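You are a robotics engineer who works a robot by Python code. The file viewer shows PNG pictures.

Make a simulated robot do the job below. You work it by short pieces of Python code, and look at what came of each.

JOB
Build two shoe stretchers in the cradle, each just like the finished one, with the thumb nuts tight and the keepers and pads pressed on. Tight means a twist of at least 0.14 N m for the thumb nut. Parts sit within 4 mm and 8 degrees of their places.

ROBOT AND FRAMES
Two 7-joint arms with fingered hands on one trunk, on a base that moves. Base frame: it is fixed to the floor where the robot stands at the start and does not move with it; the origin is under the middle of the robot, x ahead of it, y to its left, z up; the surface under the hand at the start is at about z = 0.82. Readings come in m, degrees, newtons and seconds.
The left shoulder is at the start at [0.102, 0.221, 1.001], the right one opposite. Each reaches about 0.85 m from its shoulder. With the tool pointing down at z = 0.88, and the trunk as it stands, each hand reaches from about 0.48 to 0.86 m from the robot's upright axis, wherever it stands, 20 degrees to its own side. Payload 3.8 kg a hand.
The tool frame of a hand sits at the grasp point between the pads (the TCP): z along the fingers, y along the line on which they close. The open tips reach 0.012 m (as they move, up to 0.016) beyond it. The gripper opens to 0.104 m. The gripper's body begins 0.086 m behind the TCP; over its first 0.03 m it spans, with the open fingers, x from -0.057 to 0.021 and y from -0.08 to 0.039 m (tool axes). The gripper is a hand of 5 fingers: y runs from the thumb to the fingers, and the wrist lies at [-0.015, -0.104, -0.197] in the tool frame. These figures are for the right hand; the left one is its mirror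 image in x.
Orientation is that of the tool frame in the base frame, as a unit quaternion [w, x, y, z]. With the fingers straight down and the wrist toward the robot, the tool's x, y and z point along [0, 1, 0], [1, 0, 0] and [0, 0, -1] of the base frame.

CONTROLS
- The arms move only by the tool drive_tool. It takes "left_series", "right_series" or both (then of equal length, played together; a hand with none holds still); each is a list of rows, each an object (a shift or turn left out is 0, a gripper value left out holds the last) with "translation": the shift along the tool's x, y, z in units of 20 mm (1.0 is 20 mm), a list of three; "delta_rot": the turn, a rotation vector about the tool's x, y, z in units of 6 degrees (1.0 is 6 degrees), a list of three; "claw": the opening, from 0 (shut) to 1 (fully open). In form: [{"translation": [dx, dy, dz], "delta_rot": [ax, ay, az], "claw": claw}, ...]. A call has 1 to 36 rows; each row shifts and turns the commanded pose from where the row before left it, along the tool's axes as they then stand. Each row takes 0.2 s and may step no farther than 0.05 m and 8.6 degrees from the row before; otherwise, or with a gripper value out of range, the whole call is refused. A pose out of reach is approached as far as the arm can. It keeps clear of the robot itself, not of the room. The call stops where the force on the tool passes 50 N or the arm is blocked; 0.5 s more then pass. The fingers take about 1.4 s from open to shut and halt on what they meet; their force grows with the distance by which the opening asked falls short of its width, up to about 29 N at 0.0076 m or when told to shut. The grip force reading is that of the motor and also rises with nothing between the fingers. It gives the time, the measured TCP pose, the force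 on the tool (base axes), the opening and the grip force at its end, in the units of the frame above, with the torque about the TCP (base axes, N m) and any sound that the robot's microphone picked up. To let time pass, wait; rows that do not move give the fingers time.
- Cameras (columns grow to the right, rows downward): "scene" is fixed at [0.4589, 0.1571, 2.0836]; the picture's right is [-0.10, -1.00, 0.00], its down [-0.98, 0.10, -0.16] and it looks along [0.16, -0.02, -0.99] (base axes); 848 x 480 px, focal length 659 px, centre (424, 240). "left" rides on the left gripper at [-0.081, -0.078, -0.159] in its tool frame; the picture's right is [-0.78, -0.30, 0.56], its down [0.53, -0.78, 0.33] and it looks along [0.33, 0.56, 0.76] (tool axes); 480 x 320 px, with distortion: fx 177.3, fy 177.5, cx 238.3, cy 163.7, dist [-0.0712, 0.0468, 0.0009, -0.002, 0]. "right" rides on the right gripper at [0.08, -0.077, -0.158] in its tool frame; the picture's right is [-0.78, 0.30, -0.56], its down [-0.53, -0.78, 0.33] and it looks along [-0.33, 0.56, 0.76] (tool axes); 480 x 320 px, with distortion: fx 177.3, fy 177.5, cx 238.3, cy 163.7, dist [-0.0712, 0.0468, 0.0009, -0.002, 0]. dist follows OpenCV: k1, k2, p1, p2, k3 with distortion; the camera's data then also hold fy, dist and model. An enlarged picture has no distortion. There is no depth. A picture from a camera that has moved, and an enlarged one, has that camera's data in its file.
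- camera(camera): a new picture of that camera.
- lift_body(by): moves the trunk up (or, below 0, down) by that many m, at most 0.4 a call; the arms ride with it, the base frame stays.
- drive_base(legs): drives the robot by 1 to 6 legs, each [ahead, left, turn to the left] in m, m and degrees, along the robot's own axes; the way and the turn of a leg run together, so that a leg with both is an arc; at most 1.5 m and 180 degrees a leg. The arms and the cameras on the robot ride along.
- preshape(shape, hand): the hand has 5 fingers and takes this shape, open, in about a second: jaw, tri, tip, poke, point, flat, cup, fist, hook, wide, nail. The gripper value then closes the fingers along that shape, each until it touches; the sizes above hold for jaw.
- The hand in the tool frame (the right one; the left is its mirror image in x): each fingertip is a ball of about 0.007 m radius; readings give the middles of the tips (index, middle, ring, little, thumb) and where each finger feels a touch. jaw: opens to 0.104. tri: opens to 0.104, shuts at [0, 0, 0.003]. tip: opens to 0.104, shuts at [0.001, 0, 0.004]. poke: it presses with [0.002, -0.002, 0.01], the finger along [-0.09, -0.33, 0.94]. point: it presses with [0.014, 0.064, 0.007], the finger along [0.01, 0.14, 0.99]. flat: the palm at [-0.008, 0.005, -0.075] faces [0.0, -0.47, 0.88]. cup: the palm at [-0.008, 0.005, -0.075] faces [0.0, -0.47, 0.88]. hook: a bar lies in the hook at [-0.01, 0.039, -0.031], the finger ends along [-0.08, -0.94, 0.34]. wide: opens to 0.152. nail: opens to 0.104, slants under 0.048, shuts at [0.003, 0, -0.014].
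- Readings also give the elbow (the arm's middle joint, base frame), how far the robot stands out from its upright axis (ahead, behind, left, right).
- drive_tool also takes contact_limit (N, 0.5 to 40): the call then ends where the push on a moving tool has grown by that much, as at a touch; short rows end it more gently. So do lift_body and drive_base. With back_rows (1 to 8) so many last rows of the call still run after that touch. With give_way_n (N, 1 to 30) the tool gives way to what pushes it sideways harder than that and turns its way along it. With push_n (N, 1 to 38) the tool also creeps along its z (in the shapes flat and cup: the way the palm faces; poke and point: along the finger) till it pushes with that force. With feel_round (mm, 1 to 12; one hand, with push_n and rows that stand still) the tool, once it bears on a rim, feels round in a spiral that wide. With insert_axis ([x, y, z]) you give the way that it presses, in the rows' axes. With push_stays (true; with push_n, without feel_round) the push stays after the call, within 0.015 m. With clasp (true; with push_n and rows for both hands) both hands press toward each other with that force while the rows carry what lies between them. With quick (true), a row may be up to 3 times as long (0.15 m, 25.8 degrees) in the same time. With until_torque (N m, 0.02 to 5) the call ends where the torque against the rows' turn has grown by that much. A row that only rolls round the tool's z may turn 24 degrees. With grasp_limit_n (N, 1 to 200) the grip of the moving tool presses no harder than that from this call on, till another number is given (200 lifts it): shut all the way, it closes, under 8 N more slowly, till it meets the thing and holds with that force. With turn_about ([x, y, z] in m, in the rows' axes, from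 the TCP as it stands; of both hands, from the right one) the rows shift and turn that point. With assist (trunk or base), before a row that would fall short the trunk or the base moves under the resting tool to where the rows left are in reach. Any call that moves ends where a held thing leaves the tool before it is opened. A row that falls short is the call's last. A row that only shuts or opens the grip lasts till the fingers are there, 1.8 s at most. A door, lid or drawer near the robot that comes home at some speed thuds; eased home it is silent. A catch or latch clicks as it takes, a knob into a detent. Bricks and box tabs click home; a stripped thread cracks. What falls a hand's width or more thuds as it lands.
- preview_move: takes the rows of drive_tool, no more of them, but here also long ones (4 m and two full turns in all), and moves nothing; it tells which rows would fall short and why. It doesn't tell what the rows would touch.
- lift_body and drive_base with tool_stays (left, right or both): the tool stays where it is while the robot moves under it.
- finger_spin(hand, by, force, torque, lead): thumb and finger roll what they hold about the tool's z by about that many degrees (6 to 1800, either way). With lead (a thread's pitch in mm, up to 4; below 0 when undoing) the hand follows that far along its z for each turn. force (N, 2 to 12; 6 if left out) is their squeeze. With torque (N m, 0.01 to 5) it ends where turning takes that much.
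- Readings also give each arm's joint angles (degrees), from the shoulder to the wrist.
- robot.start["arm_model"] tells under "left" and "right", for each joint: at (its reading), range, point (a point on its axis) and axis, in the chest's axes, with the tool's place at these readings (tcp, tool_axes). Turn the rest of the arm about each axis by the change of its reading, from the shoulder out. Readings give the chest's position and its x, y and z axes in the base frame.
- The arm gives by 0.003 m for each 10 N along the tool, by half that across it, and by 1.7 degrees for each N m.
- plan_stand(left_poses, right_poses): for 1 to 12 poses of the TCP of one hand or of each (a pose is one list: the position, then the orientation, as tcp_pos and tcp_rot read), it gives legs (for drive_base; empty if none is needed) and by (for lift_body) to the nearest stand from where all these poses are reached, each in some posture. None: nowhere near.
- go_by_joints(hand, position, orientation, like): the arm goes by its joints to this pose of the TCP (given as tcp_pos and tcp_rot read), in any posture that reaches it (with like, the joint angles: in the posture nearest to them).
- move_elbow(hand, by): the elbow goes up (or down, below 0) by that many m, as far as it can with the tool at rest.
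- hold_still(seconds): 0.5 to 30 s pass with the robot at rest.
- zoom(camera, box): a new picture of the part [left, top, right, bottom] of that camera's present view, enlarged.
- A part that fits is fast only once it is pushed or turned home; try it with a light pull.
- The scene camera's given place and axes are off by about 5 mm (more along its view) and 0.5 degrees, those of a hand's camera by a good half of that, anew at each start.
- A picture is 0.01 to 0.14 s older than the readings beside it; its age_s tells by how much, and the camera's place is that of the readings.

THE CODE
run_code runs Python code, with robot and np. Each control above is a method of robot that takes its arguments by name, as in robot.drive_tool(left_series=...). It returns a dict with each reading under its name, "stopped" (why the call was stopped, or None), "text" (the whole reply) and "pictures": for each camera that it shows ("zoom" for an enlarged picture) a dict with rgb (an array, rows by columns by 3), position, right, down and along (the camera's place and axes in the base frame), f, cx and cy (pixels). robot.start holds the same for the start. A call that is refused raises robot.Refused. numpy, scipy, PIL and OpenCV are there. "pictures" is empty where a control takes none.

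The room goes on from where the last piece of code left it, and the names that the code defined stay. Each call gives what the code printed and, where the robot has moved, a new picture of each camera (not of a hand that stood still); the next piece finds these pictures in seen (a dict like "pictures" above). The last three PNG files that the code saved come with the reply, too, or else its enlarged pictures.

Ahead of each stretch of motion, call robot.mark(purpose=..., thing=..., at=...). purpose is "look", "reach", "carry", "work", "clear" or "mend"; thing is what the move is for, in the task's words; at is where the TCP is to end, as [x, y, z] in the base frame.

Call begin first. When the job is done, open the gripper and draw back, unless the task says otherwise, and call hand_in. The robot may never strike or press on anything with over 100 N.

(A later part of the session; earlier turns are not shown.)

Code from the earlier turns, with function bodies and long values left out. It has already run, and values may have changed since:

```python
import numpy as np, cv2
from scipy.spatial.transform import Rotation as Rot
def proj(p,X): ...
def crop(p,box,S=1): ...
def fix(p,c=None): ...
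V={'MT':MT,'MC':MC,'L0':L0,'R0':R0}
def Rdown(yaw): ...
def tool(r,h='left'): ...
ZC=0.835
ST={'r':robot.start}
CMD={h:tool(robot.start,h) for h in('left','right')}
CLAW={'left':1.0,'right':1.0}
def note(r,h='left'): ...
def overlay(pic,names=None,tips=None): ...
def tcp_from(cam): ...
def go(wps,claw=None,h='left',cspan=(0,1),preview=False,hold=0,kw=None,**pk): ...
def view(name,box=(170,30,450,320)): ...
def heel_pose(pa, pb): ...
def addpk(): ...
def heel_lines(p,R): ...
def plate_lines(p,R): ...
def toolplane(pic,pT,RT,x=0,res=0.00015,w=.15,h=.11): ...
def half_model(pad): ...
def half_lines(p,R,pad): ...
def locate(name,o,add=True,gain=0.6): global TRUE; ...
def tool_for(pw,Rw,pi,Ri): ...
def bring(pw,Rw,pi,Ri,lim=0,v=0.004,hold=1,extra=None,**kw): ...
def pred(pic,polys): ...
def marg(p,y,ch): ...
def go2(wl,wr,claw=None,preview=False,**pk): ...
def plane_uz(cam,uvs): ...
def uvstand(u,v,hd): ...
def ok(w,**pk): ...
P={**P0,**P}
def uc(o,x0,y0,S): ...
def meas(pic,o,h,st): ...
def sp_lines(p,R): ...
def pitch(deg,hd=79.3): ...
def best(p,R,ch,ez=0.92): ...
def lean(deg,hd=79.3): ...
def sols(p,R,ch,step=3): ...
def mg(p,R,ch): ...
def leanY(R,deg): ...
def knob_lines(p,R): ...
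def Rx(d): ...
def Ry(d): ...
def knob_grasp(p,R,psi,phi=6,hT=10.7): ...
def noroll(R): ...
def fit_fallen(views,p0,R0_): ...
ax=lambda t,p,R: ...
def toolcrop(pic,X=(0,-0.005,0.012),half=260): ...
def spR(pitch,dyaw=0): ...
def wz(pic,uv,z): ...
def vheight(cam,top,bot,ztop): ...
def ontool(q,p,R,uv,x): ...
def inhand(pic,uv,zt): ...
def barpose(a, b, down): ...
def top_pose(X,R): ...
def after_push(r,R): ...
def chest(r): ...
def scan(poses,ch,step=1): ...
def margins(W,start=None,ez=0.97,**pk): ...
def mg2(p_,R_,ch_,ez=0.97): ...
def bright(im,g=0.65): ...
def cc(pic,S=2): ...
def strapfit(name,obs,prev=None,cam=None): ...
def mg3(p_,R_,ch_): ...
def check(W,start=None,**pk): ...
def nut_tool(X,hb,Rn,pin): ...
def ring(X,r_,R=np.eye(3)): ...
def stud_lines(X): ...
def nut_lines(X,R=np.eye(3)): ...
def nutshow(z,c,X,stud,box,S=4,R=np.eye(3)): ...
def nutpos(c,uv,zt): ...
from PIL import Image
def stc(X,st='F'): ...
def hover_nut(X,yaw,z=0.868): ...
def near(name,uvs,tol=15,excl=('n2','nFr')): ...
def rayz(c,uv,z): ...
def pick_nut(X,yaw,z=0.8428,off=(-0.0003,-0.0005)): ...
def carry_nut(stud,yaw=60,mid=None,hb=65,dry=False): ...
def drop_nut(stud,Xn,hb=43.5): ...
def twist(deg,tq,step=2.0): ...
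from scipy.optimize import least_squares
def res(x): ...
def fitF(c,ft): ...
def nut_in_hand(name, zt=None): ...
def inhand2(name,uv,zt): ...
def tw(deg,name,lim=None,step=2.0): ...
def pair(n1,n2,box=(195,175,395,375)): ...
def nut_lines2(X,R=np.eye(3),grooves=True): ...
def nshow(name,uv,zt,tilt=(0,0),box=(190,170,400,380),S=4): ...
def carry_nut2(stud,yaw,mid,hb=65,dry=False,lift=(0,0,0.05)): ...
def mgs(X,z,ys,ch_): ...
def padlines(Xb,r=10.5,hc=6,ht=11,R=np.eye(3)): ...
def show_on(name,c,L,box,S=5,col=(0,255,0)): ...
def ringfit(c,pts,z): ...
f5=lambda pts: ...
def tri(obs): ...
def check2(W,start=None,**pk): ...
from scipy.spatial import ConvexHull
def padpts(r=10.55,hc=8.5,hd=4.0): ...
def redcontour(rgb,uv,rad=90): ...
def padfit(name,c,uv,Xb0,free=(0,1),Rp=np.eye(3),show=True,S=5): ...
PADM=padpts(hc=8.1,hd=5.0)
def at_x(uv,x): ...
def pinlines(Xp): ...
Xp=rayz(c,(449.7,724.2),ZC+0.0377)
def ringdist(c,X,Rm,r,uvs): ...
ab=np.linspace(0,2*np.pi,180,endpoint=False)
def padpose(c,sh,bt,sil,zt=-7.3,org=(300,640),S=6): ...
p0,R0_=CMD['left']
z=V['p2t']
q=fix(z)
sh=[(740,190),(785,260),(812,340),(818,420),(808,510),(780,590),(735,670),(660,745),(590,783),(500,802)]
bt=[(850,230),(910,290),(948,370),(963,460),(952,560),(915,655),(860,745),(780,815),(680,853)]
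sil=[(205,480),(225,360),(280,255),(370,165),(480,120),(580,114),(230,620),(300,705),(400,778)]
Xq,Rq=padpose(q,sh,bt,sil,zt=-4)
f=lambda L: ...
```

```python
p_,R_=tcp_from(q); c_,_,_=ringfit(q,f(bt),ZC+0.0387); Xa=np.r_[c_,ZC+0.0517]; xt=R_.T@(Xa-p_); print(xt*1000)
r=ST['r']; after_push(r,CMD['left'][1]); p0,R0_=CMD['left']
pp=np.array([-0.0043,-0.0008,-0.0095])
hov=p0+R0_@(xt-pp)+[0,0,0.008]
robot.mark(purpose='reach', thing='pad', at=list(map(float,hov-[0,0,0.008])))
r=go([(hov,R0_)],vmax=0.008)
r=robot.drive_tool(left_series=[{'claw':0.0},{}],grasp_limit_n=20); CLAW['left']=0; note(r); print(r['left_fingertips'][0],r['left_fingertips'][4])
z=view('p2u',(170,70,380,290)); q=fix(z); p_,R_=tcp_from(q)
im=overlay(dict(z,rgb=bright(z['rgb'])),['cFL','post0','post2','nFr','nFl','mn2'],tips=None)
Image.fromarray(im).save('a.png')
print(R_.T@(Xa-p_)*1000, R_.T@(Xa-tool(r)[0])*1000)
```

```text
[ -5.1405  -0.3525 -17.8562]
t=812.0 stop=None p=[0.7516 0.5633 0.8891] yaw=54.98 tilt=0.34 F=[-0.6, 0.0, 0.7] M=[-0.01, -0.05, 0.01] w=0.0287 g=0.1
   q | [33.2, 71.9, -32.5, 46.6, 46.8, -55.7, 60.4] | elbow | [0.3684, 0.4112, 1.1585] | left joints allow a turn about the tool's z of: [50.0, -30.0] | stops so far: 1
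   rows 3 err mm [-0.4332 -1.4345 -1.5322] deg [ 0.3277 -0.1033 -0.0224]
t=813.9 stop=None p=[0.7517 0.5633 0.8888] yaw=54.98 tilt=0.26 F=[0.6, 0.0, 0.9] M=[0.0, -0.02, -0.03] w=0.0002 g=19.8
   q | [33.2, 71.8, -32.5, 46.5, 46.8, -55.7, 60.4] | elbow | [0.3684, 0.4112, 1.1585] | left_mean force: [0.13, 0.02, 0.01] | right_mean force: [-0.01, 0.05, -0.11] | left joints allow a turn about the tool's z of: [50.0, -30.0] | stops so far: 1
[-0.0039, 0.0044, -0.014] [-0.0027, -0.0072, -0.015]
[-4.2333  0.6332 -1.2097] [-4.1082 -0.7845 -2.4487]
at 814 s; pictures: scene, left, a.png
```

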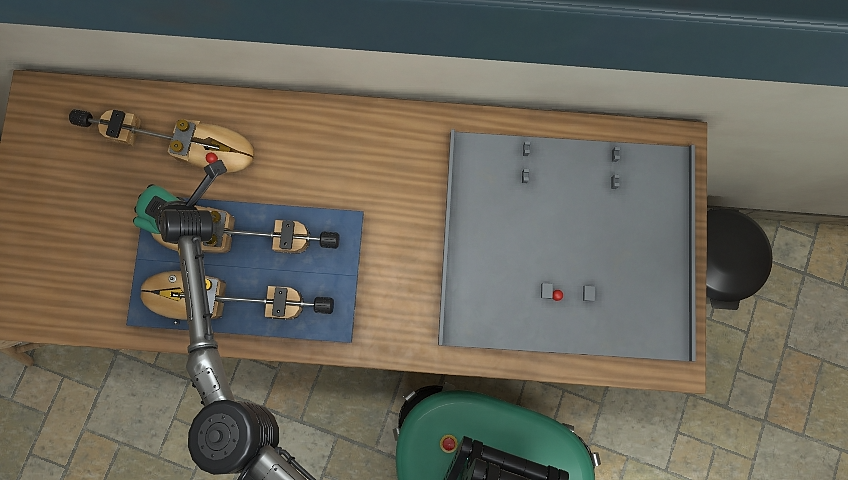

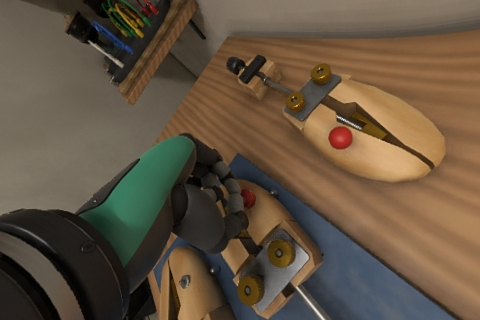

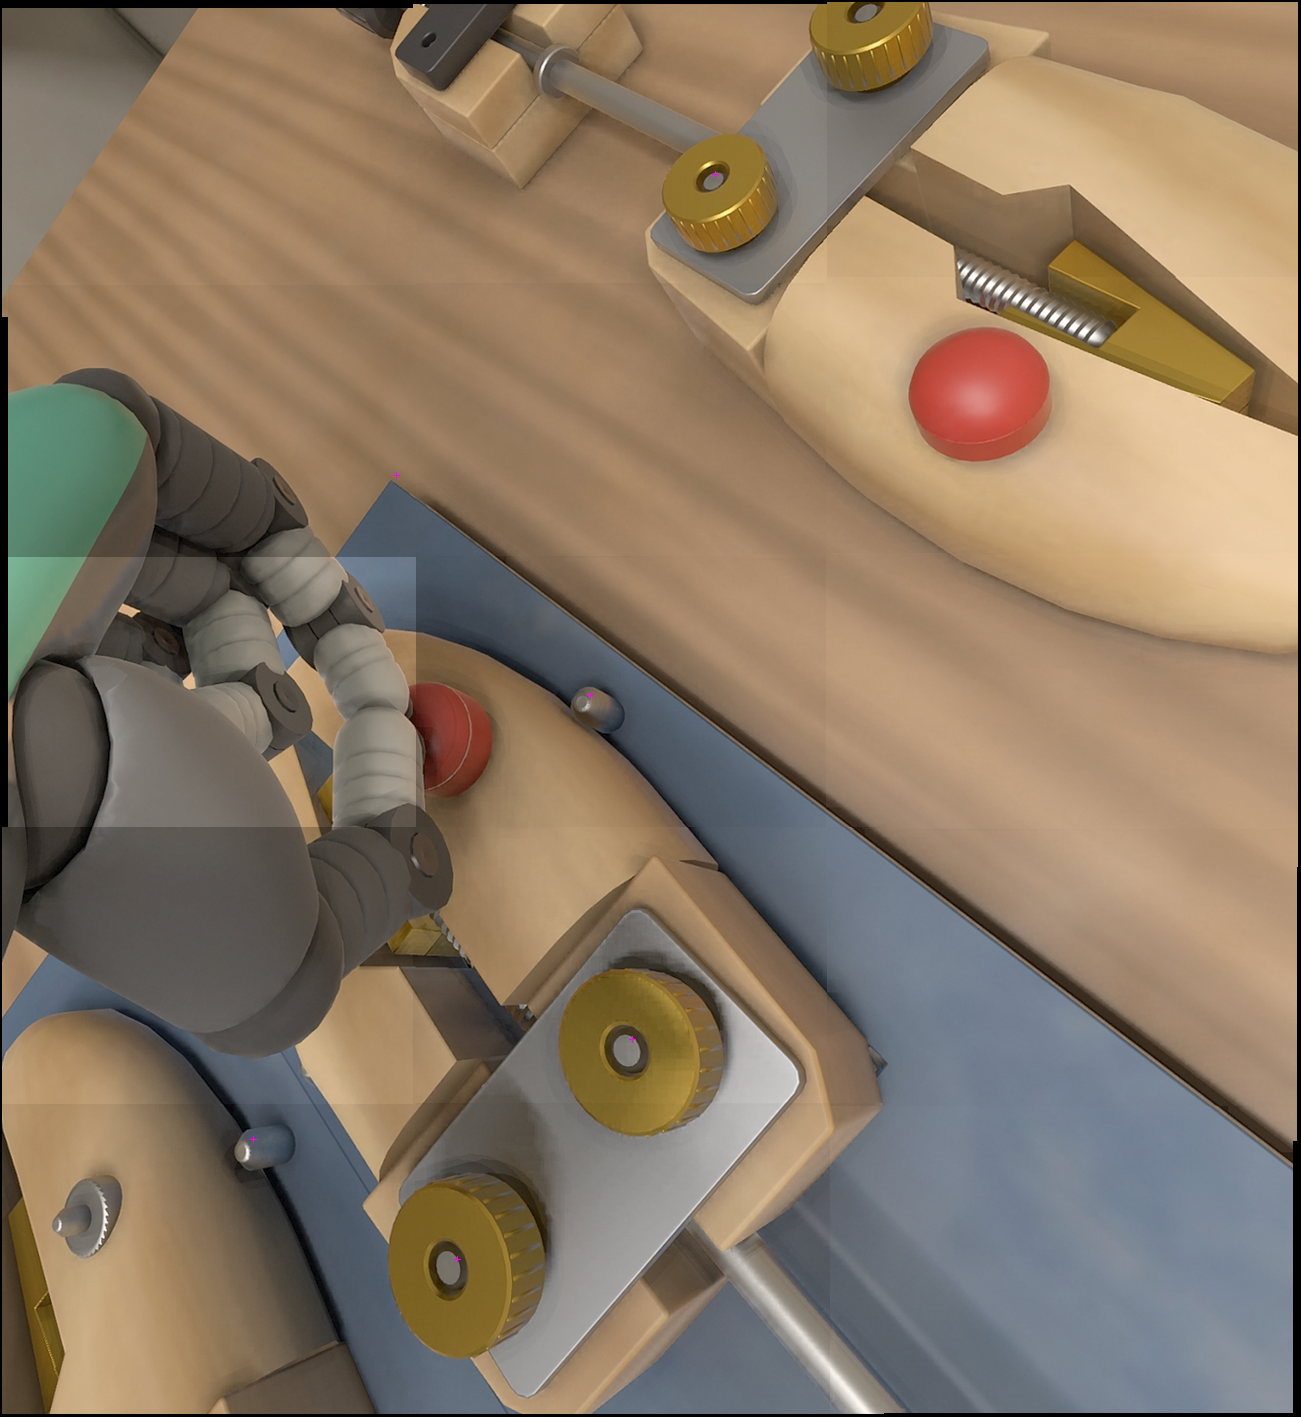

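```python
c=locate('p2u',{'cFL':(391,480),'post0':(582,702),'post2':(243,1152),'mn2':(712,176),'nFr':(625,1050),'nFl':(446,1268)},add=False,gain=0)
p_,R_=TRUE; xt=R_.T@(np.r_[Xp[:2],ZC+0.0517]-p_); print(xt*1000)
pp=np.array([-0.0038,-0.0010,-0.008])
dl=xt-pp; print(dl*1000)
p0,R0_=CMD['left']
if np.linalg.norm(dl[:2])<0.003:
    tg=p0+R0_@dl
    robot.mark(purpose='work', thing='pad', at=list(map(float,tg-[0,0,0.002])))
    r=go([(tg+[0,0,0.003],R0_),(tg-[0,0,0.003],R0_)],vmax=0.003,v0=0.003,vend=0.003,rad=0.001,kw=dict(contact_limit=3))
    print(stc(tool(r)[0]))
    r=robot.drive_tool(left_series=[{}]*8,push_n=22); note(r); after_push(r,R0_); print(r['text'].split('stops so far')[1]); print(stc(tool(r)[0]),r['left_fingertips'][0],r['left_fingertips'][4])
    z=view('p2v',(170,70,380,290))
    Image.fromarray(bright(crop(z,(270,600,570,860),4)['rgb'])).save('b.png')
```

```text
pnp res [-0.4, -0.9, 2.2, -1.0, 0.8, -4.1, -1.1, 1.0, -0.7, -0.1, 0.2, 3.8] d [ 1.2304 -0.0177  1.37  ] [ 0.2161  0.0744 -0.1405]
  vision tcp [0.7522 0.5624 0.8883] yaw 55.07 minus cmd [ 0.2076 -2.3807 -2.3726] [ 0.3502 -0.232   0.0708] minus reading [ 0.5408 -0.9462 -0.5404]
[-2.5431  0.2893 -2.969 ]
[1.2569 1.2893 5.031 ]
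t=815.2 stop=stopped in row 3 (left hand): the force on the tool changed by as much as was asked; the commanded pose now lies on the row's line, as far along as the tool got p=[0.7533 0.5637 0.8869] yaw=54.98 tilt=0.34 F=[-0.2, -0.3, 2.2] M=[0.01, 0.0, -0.02] w=0.0002 g=20.0
   q | [33.5, 71.2, -32.5, 45.4, 46.6, -55.2, 59.9] | elbow | [0.3692, 0.4088, 1.1556] | left joints allow a turn about the tool's z of: [40.0, -30.0] | heard: snap | stops so far: 1 | stopped in row 3 (left hand): the force on the tool changed by as much as was asked; the commanded pose now lies on the row's line, as far along as the tool got
   rows 3 err mm [ 1.5568 -2.8116  4.2988] deg [ 0.3277 -0.1033 -0.0224]
[ 67.3 -26.5  47.4]
t=816.9 stop=None p=[0.7523 0.5648 0.8839] yaw=55.20 tilt=0.90 F=[-1.7, -1.6, 21.1] M=[-0.11, -0.03, -0.02] w=0.0002 g=20.0
   q | [34.1, 70.1, -32.3, 43.6, 45.8, -53.9, 59.5] | elbow | [0.3686, 0.4094, 1.1526] | left_mean force: [-0.62, -0.59, 15.99] | right_mean force: [-0.07, 0.02, 0.25] | left joints allow a turn about the tool's z of: [40.0, -20.0] | stops so far: 1
: 1
[ 68.2 -25.3  44.4] [-0.0046, 0.0025, -0.0144] [-0.0023, -0.0074, -0.0174]
at 817 s; pictures: scene, right, left, b.png
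```

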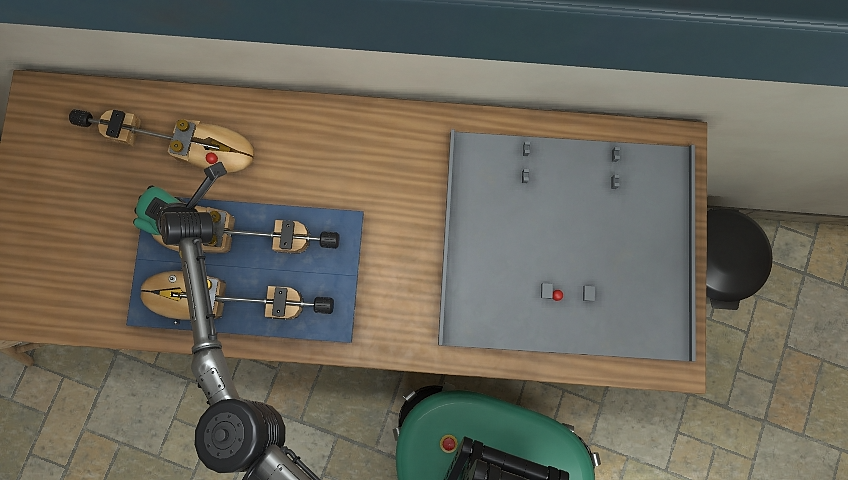

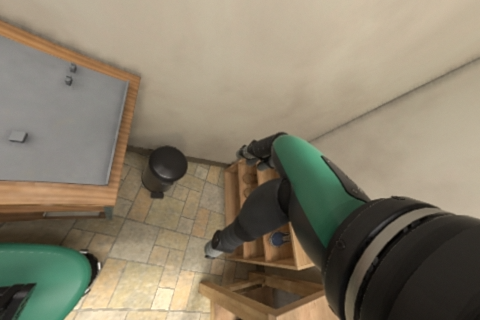

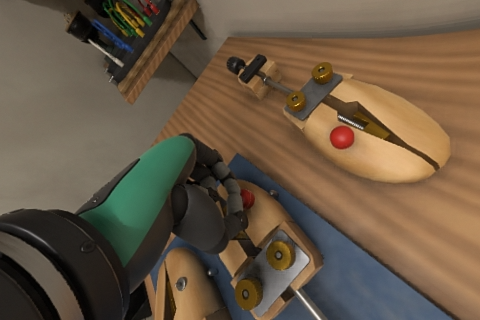

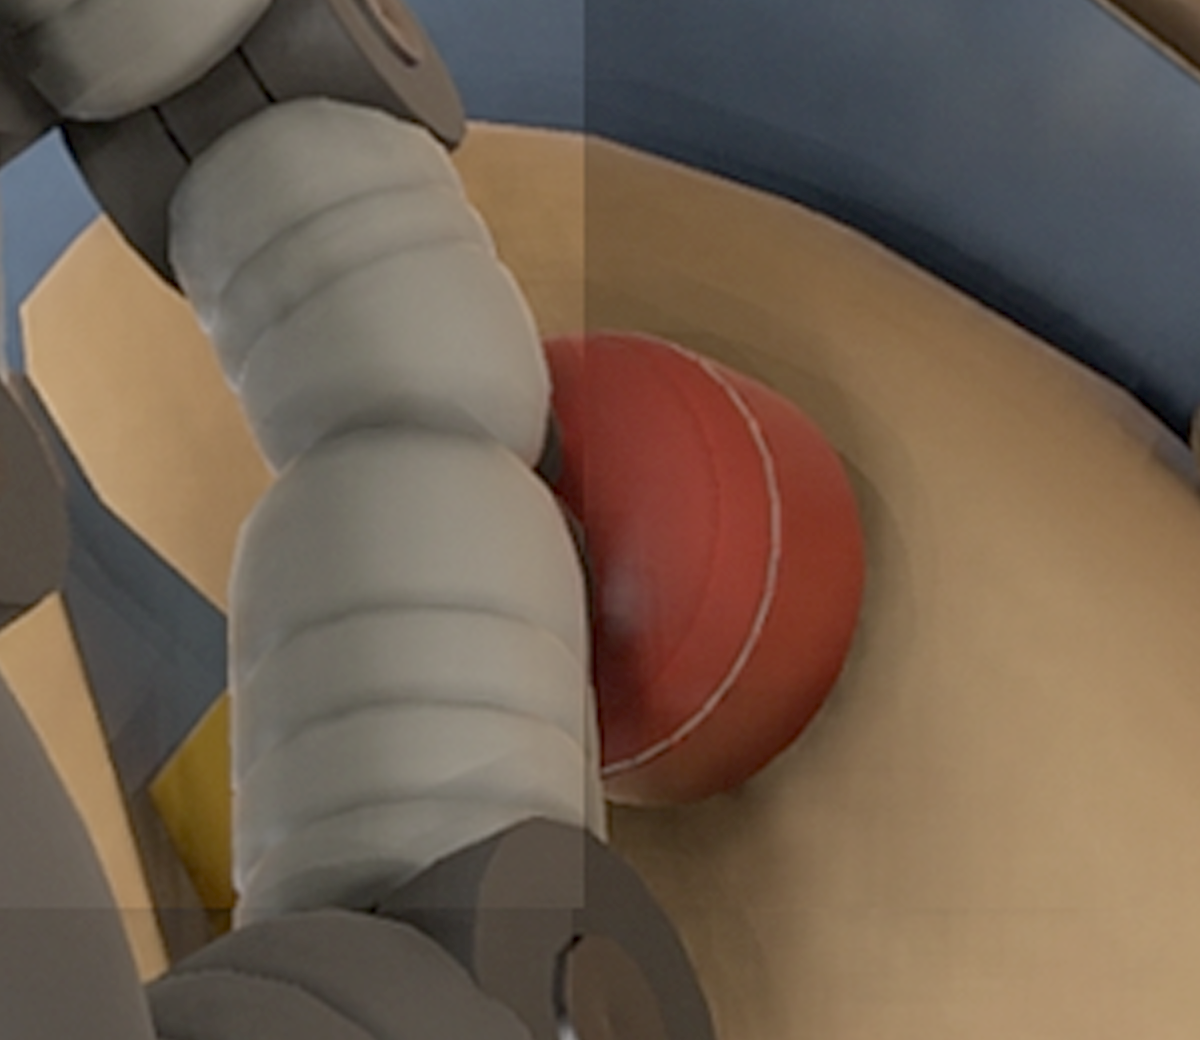

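```python
q=fix(V['pd1a'])
X1,_,im=padfit('pd1a',q,(385,250),np.r_[P['pd1'][:2],0.828]) if False else (None,None,None)
c_,r_,_=ringfit(q,[(277,280),(300,310),(340,328),(385,333),(430,325),(465,305)],0.828); print(c_,r_)
c2_,r2_,_=ringfit(q,[(282,258),(310,295),(350,312),(400,318),(450,305),(485,278),(494,245)],0.8361); print(c2_,r2_)
for zz in (0.834,0.836,0.838): print(zz,rayz(q,(304,95),zz),rayz(q,(271,266),zz))
print(rayz(q,(257,290),0.828))
P['pd1']=np.r_[(c_+c2_)/2,0.836]
r=ST['r']; ch=chest(r); p0,R0_=CMD['left']
Rn=Rdown(-10); H=(np.r_[P['pd1'][:2],0.845]-Rn@np.array([-0.002,-0.0005,0]),Rn)
W=[(p0+[0,0,0.05],R0_),(np.r_[0.64,0.15,0.94],Rdown(15)),(H[0]+[0.012,0.03,0.04],Rdown(-8)),H]
print(check2(W),ok(W))
```

```text
[ 0.5254 -0.1207] 10.403366269254349
[ 0.5253 -0.1203] 10.314262957045077
0.834 [ 0.5506 -0.1141  0.834 ] [ 0.523  -0.1093  0.834 ]
0.836 [ 0.5496 -0.1137  0.836 ] [ 0.5223 -0.109   0.836 ]
0.838 [ 0.5486 -0.1134  0.838 ] [ 0.5216 -0.1088  0.838 ]
[ 0.5212 -0.1084  0.828 ]
margins [40, 45, 59, 58, 20, 52, 45, 34, 34, 31, 28, 26, 24, 24, 24, 26, 28, 32, 36, 37]
20 rows: every row is in reach
20 True
at 817 s; pictures: scene
```

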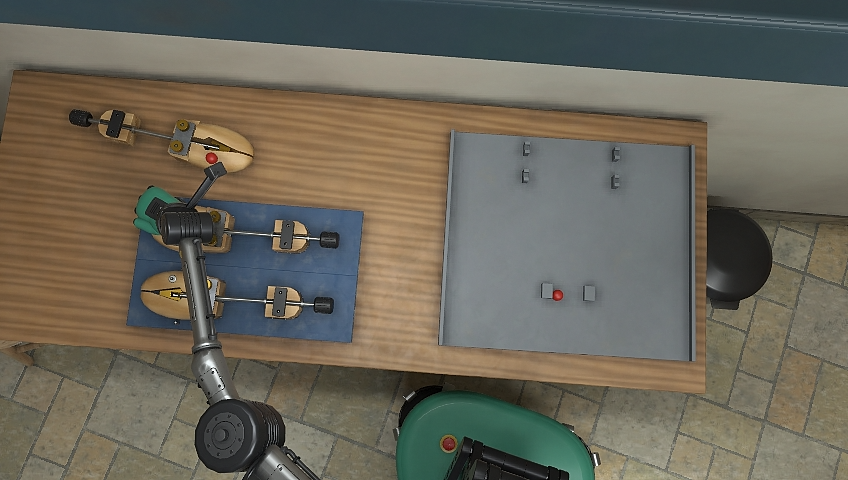

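```python
Rn=Rdown(-15); H=(np.r_[P['pd1'][:2],0.845]-Rn@np.array([-0.0022,-0.0005,0]),Rn)
W=[(p0+[0,0,0.05],R0_),(np.r_[0.64,0.15,0.94],Rdown(12)),(H[0]+[0.012,0.03,0.04],Rdown(-13)),H]
if ok(W):
    robot.mark(purpose='reach', thing='pad', at=list(map(float,H[0])))
    r=go(W,claw=0.31,cspan=(0.2,0.6),kw=dict(grasp_limit_n=6))
    z=view('p1h',(170,70,380,290)); q=fix(z); p_,R_=tcp_from(q)
    X,_,im=padfit('p1h',q,(445,750),np.r_[P['pd1'][:2],0.828]); print(p_,R_.T@(X-p_)*1000,r['left_fingertips'][0],r['left_fingertips'][4])
    Image.fromarray(im).save('b.png')
    Image.fromarray(overlay(dict(z,rgb=bright(z['rgb'])),None,tips=r)).save('a.png')
```

```text
20 rows: every row is in reach
t=821.4 stop=None p=[ 0.5283 -0.1199  0.8357] yaw=-14.95 tilt=0.36 F=[0.3, 0.6, 0.5] M=[0.03, 0.0, 0.01] w=0.0311 g=0.0
   q | [35.9, 30.7, -60.4, 105.9, 8.3, -82.7, 70.2] | elbow | [0.3777, 0.2453, 1.0231] | left joints allow a turn about the tool's z of: [220.0, -70.0] | stops so far: 1
   rows 20 err mm [ 1.929  -1.4095 -9.3   ] deg [ 0.3002 -0.203   0.0463]
padfit [1.22 0.13] median res 1.14 inliers 0.52
[ 0.5267 -0.1188  0.8338] [-1.5765  0.271   5.8053] [-0.0019, 0.0224, -0.0128] [-0.0017, -0.0238, -0.0147]
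at 821 s; pictures: scene, right, left, b.png, a.png
```

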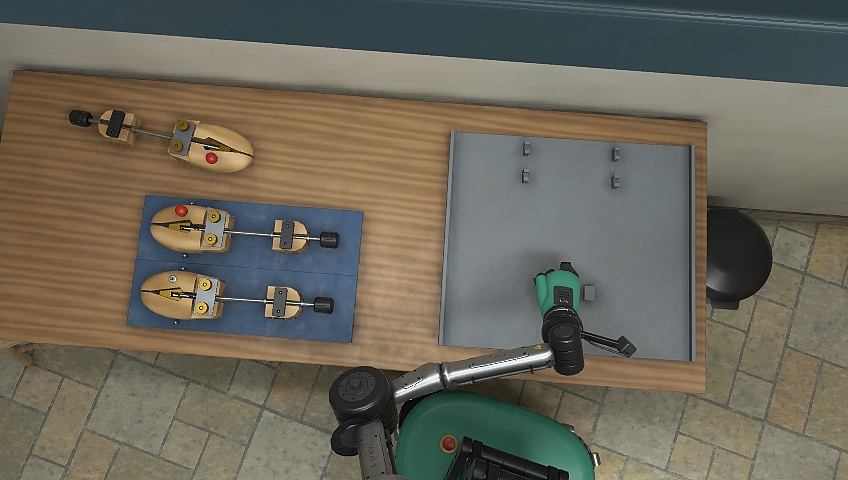

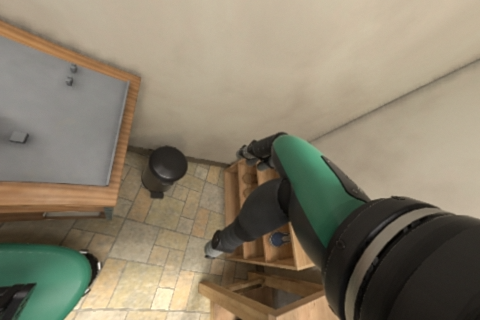

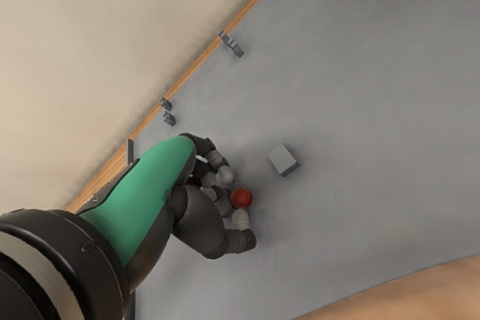

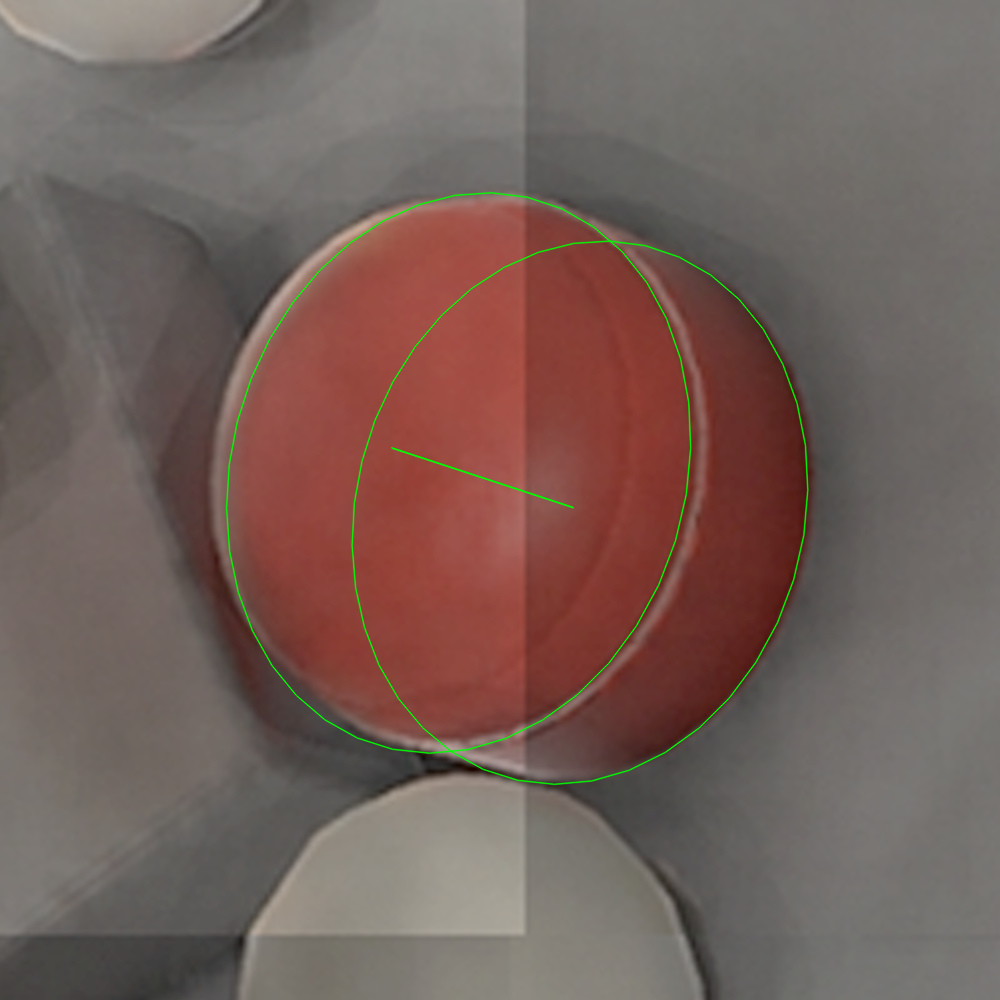

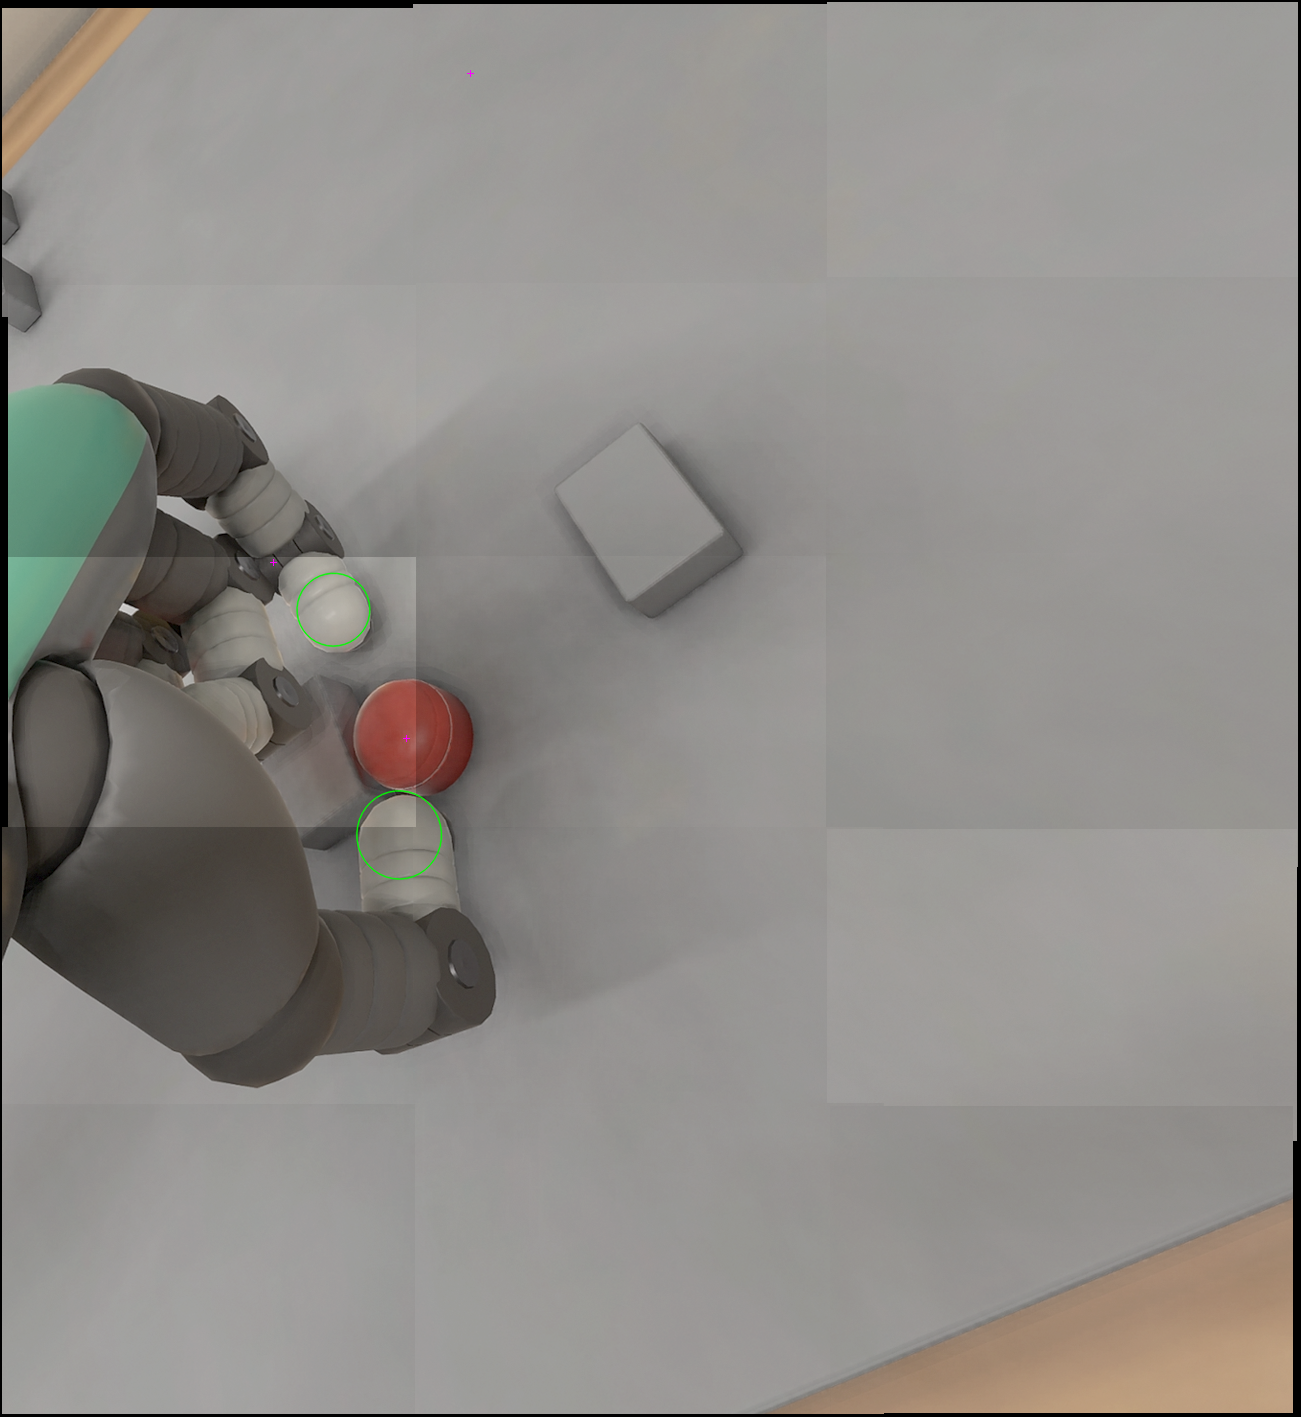

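```python
r=ST['r']; p,Rm=tool(r); R=CMD['left'][1]
CMD['left']=(p.copy(),R)
tgt=p+R@np.array([0.0008,0.0009,0.0137])
robot.mark(purpose='reach',thing='pad',at=[float(v) for v in tgt])
r=go([(tgt,R)],kw=dict(contact_limit=2),vmax=0.006)
z=view('p1i',(170,70,380,290))
Image.fromarray(z['rgb']).save('a.png')
print(z['rgb'].shape)
```

```text
t=822.4 stop=None p=[ 0.5276 -0.1177  0.822 ] yaw=-14.95 tilt=0.41 F=[0.4, 0.3, 0.9] M=[0.01, -0.02, -0.01] w=0.031 g=0.2
   q | [35.1, 30.5, -60.8, 104.2, 7.4, -80.8, 70.6] | elbow | [0.3762, 0.2481, 1.0208] | left_touch: [[-0.006, 0.0186, -0.0057], -, -, -, -] | left joints allow a turn about the tool's z of: [220.0, -60.0] | stops so far: 1
   rows 3 err mm [-1.7764  1.6602  0.    ] deg [ 0.3912 -0.1332  0.0463]
(1417, 1301, 3)
at 822 s; pictures: scene, left, a.png
```

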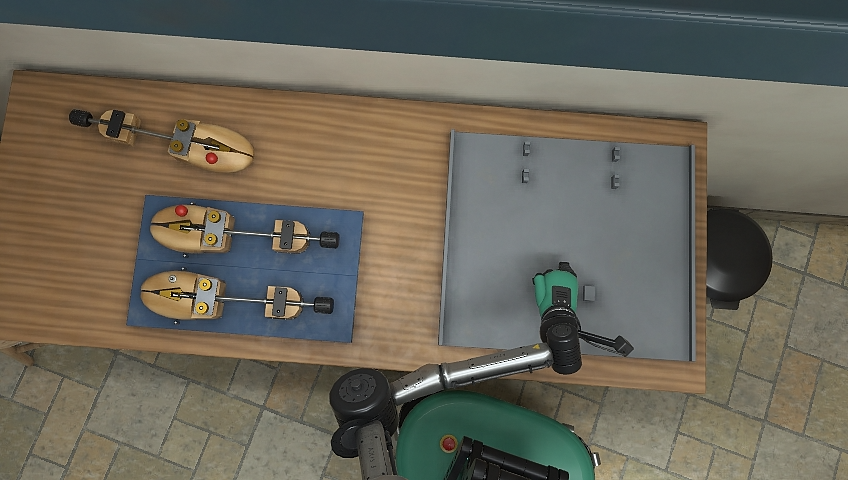

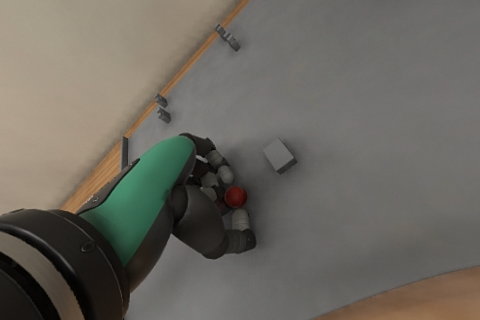

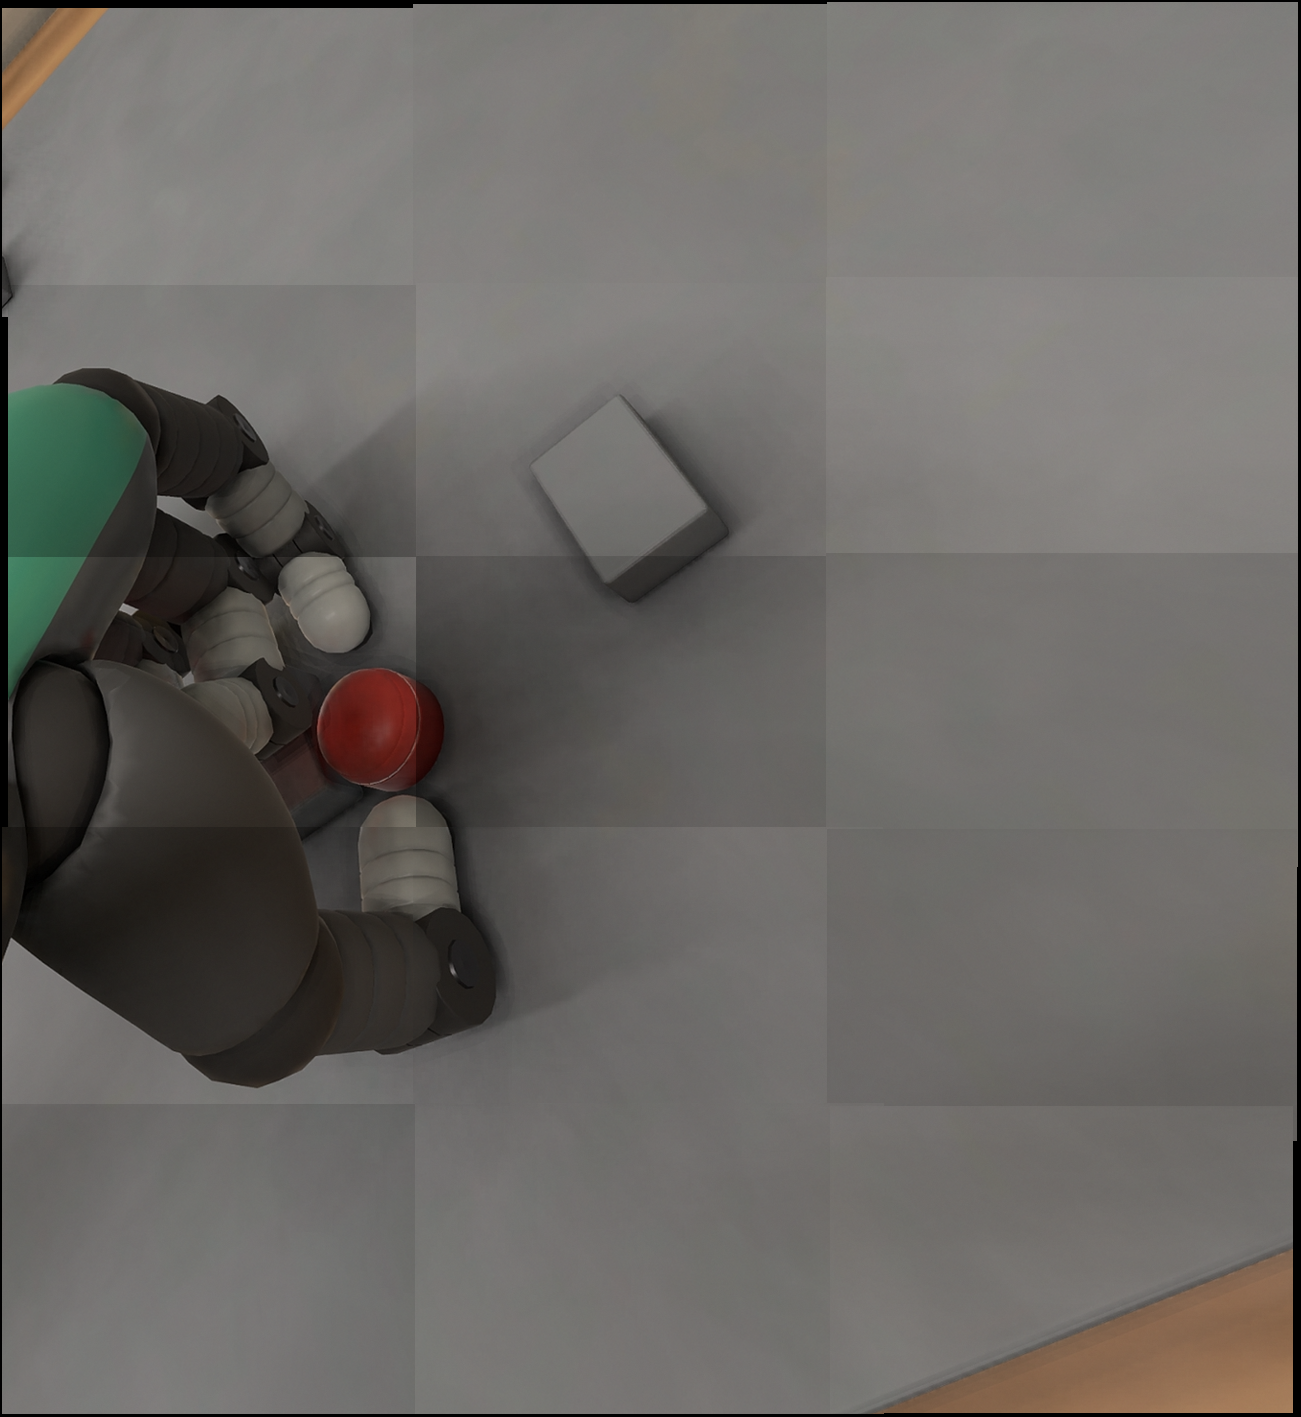

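```python
c=fix(V['p1i']); p,Rt=tcp_from(c); print(p, tool(ST['r'])[0])
Xb0=np.array([0.5253,-0.1205,p[2]+0.007])
X,Rm,im=padfit('p1i',c,(370,720),Xb0,free=(0,1))
print((Rt.T@(X-p))*1000)
X,Rm,im=padfit('p1i',c,(370,720),Xb0,free=(0,1,2))
print((Rt.T@(X-p))*1000)
print(ST['r']['left_fingertips'])
im.save('a.png') if hasattr(im,'save') else Image.fromarray(im).save('a.png')
```

```text
[ 0.5274 -0.1181  0.8219] [ 0.5276 -0.1177  0.822 ]
padfit [0.21 0.31] median res 2.19 inliers 0.34
[-2.4332 -1.2587 -7.0182]
padfit [-1.48 -0.51  2.79] median res 2.12 inliers 0.39
[-3.6307 -2.6832 -9.8145]
[[-0.0021, 0.0228, -0.0139], [0.009, -0.0035, -0.0475], [0.0247, -0.0072, -0.0554], [0.0362, -0.0077, -0.062], [-0.0017, -0.0238, -0.0147]]
at 822 s; pictures: a.png
```

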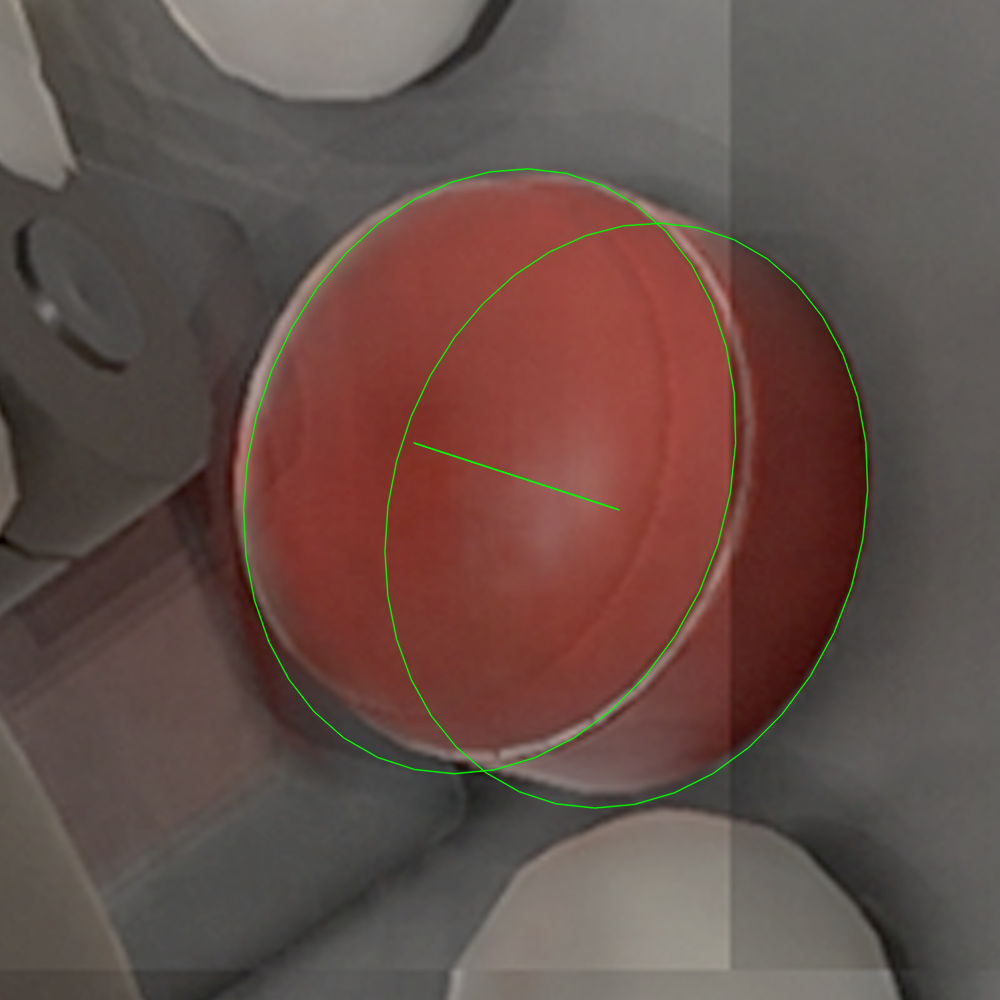

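```python
R=CMD['left'][1]
r=robot.drive_tool(left_series=[{'claw':0},{},{}],grasp_limit_n=6,push_n=1.5); CLAW['left']=0; note(r); after_push(r,R)
print(r['left_fingertips'])
w=r['left_gripper_width']
if 0.012<w<0.028:
    p=CMD['left'][0]
    robot.mark(purpose='carry',thing='pad',at=[float(v) for v in P['padN']+[0,0,0.0]])
    r=go([(p+[0,0,0.02],R)],vmax=0.008)
    print(r['left_fingertips'])
z=view('p1j',(170,70,380,290))
Image.fromarray(z['rgb']).save('a.png')
```

```text
t=824.7 stop=None p=[ 0.528  -0.1189  0.8211] yaw=-14.95 tilt=0.41 F=[0.3, 0.7, 1.9] M=[-0.01, -0.02, 0.03] w=0.0162 g=6.7
   q | [35.1, 30.4, -60.8, 104.1, 7.2, -80.6, 70.6] | elbow | [0.3762, 0.2481, 1.0208] | left_mean force: [0.23, 0.06, 2.44] | left_touch: [[-0.0034, 0.0107, -0.01], -, -, -, [-0.003, -0.0117, -0.0125]] | right_mean force: [0.14, 0.19, 0.07] | left joints allow a turn about the tool's z of: [220.0, -60.0] | stops so far: 1
[[-0.0028, 0.0151, -0.0138], [0.0073, -0.0024, -0.0579], [0.025, -0.0042, -0.0637], [0.036, -0.0061, -0.07], [-0.0032, -0.0171, -0.0141]]
t=825.8 stop=None p=[ 0.528  -0.1185  0.8407] yaw=-14.95 tilt=0.41 F=[0.5, 0.1, 0.4] M=[-0.01, 0.0, 0.0] w=0.016 g=6.2
   q | [35.9, 30.8, -59.6, 106.7, 8.6, -83.4, 69.6] | elbow | [0.3813, 0.2456, 1.0221] | left_touch: [[-0.0021, 0.0102, -0.0124], -, -, -, [-0.0041, -0.0111, -0.0129]] | left joints allow a turn about the tool's z of: [220.0, -70.0] | stops so far: 1
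   rows 3 err mm [0.042 0.498 0.132] deg [ 0.3912 -0.1332  0.0463]
[[-0.0028, 0.0151, -0.0138], [0.0073, -0.0024, -0.0579], [0.0252, -0.0039, -0.0654], [0.036, -0.0061, -0.07], [-0.0033, -0.0158, -0.0156]]
at 826 s; pictures: scene, left, a.png
```

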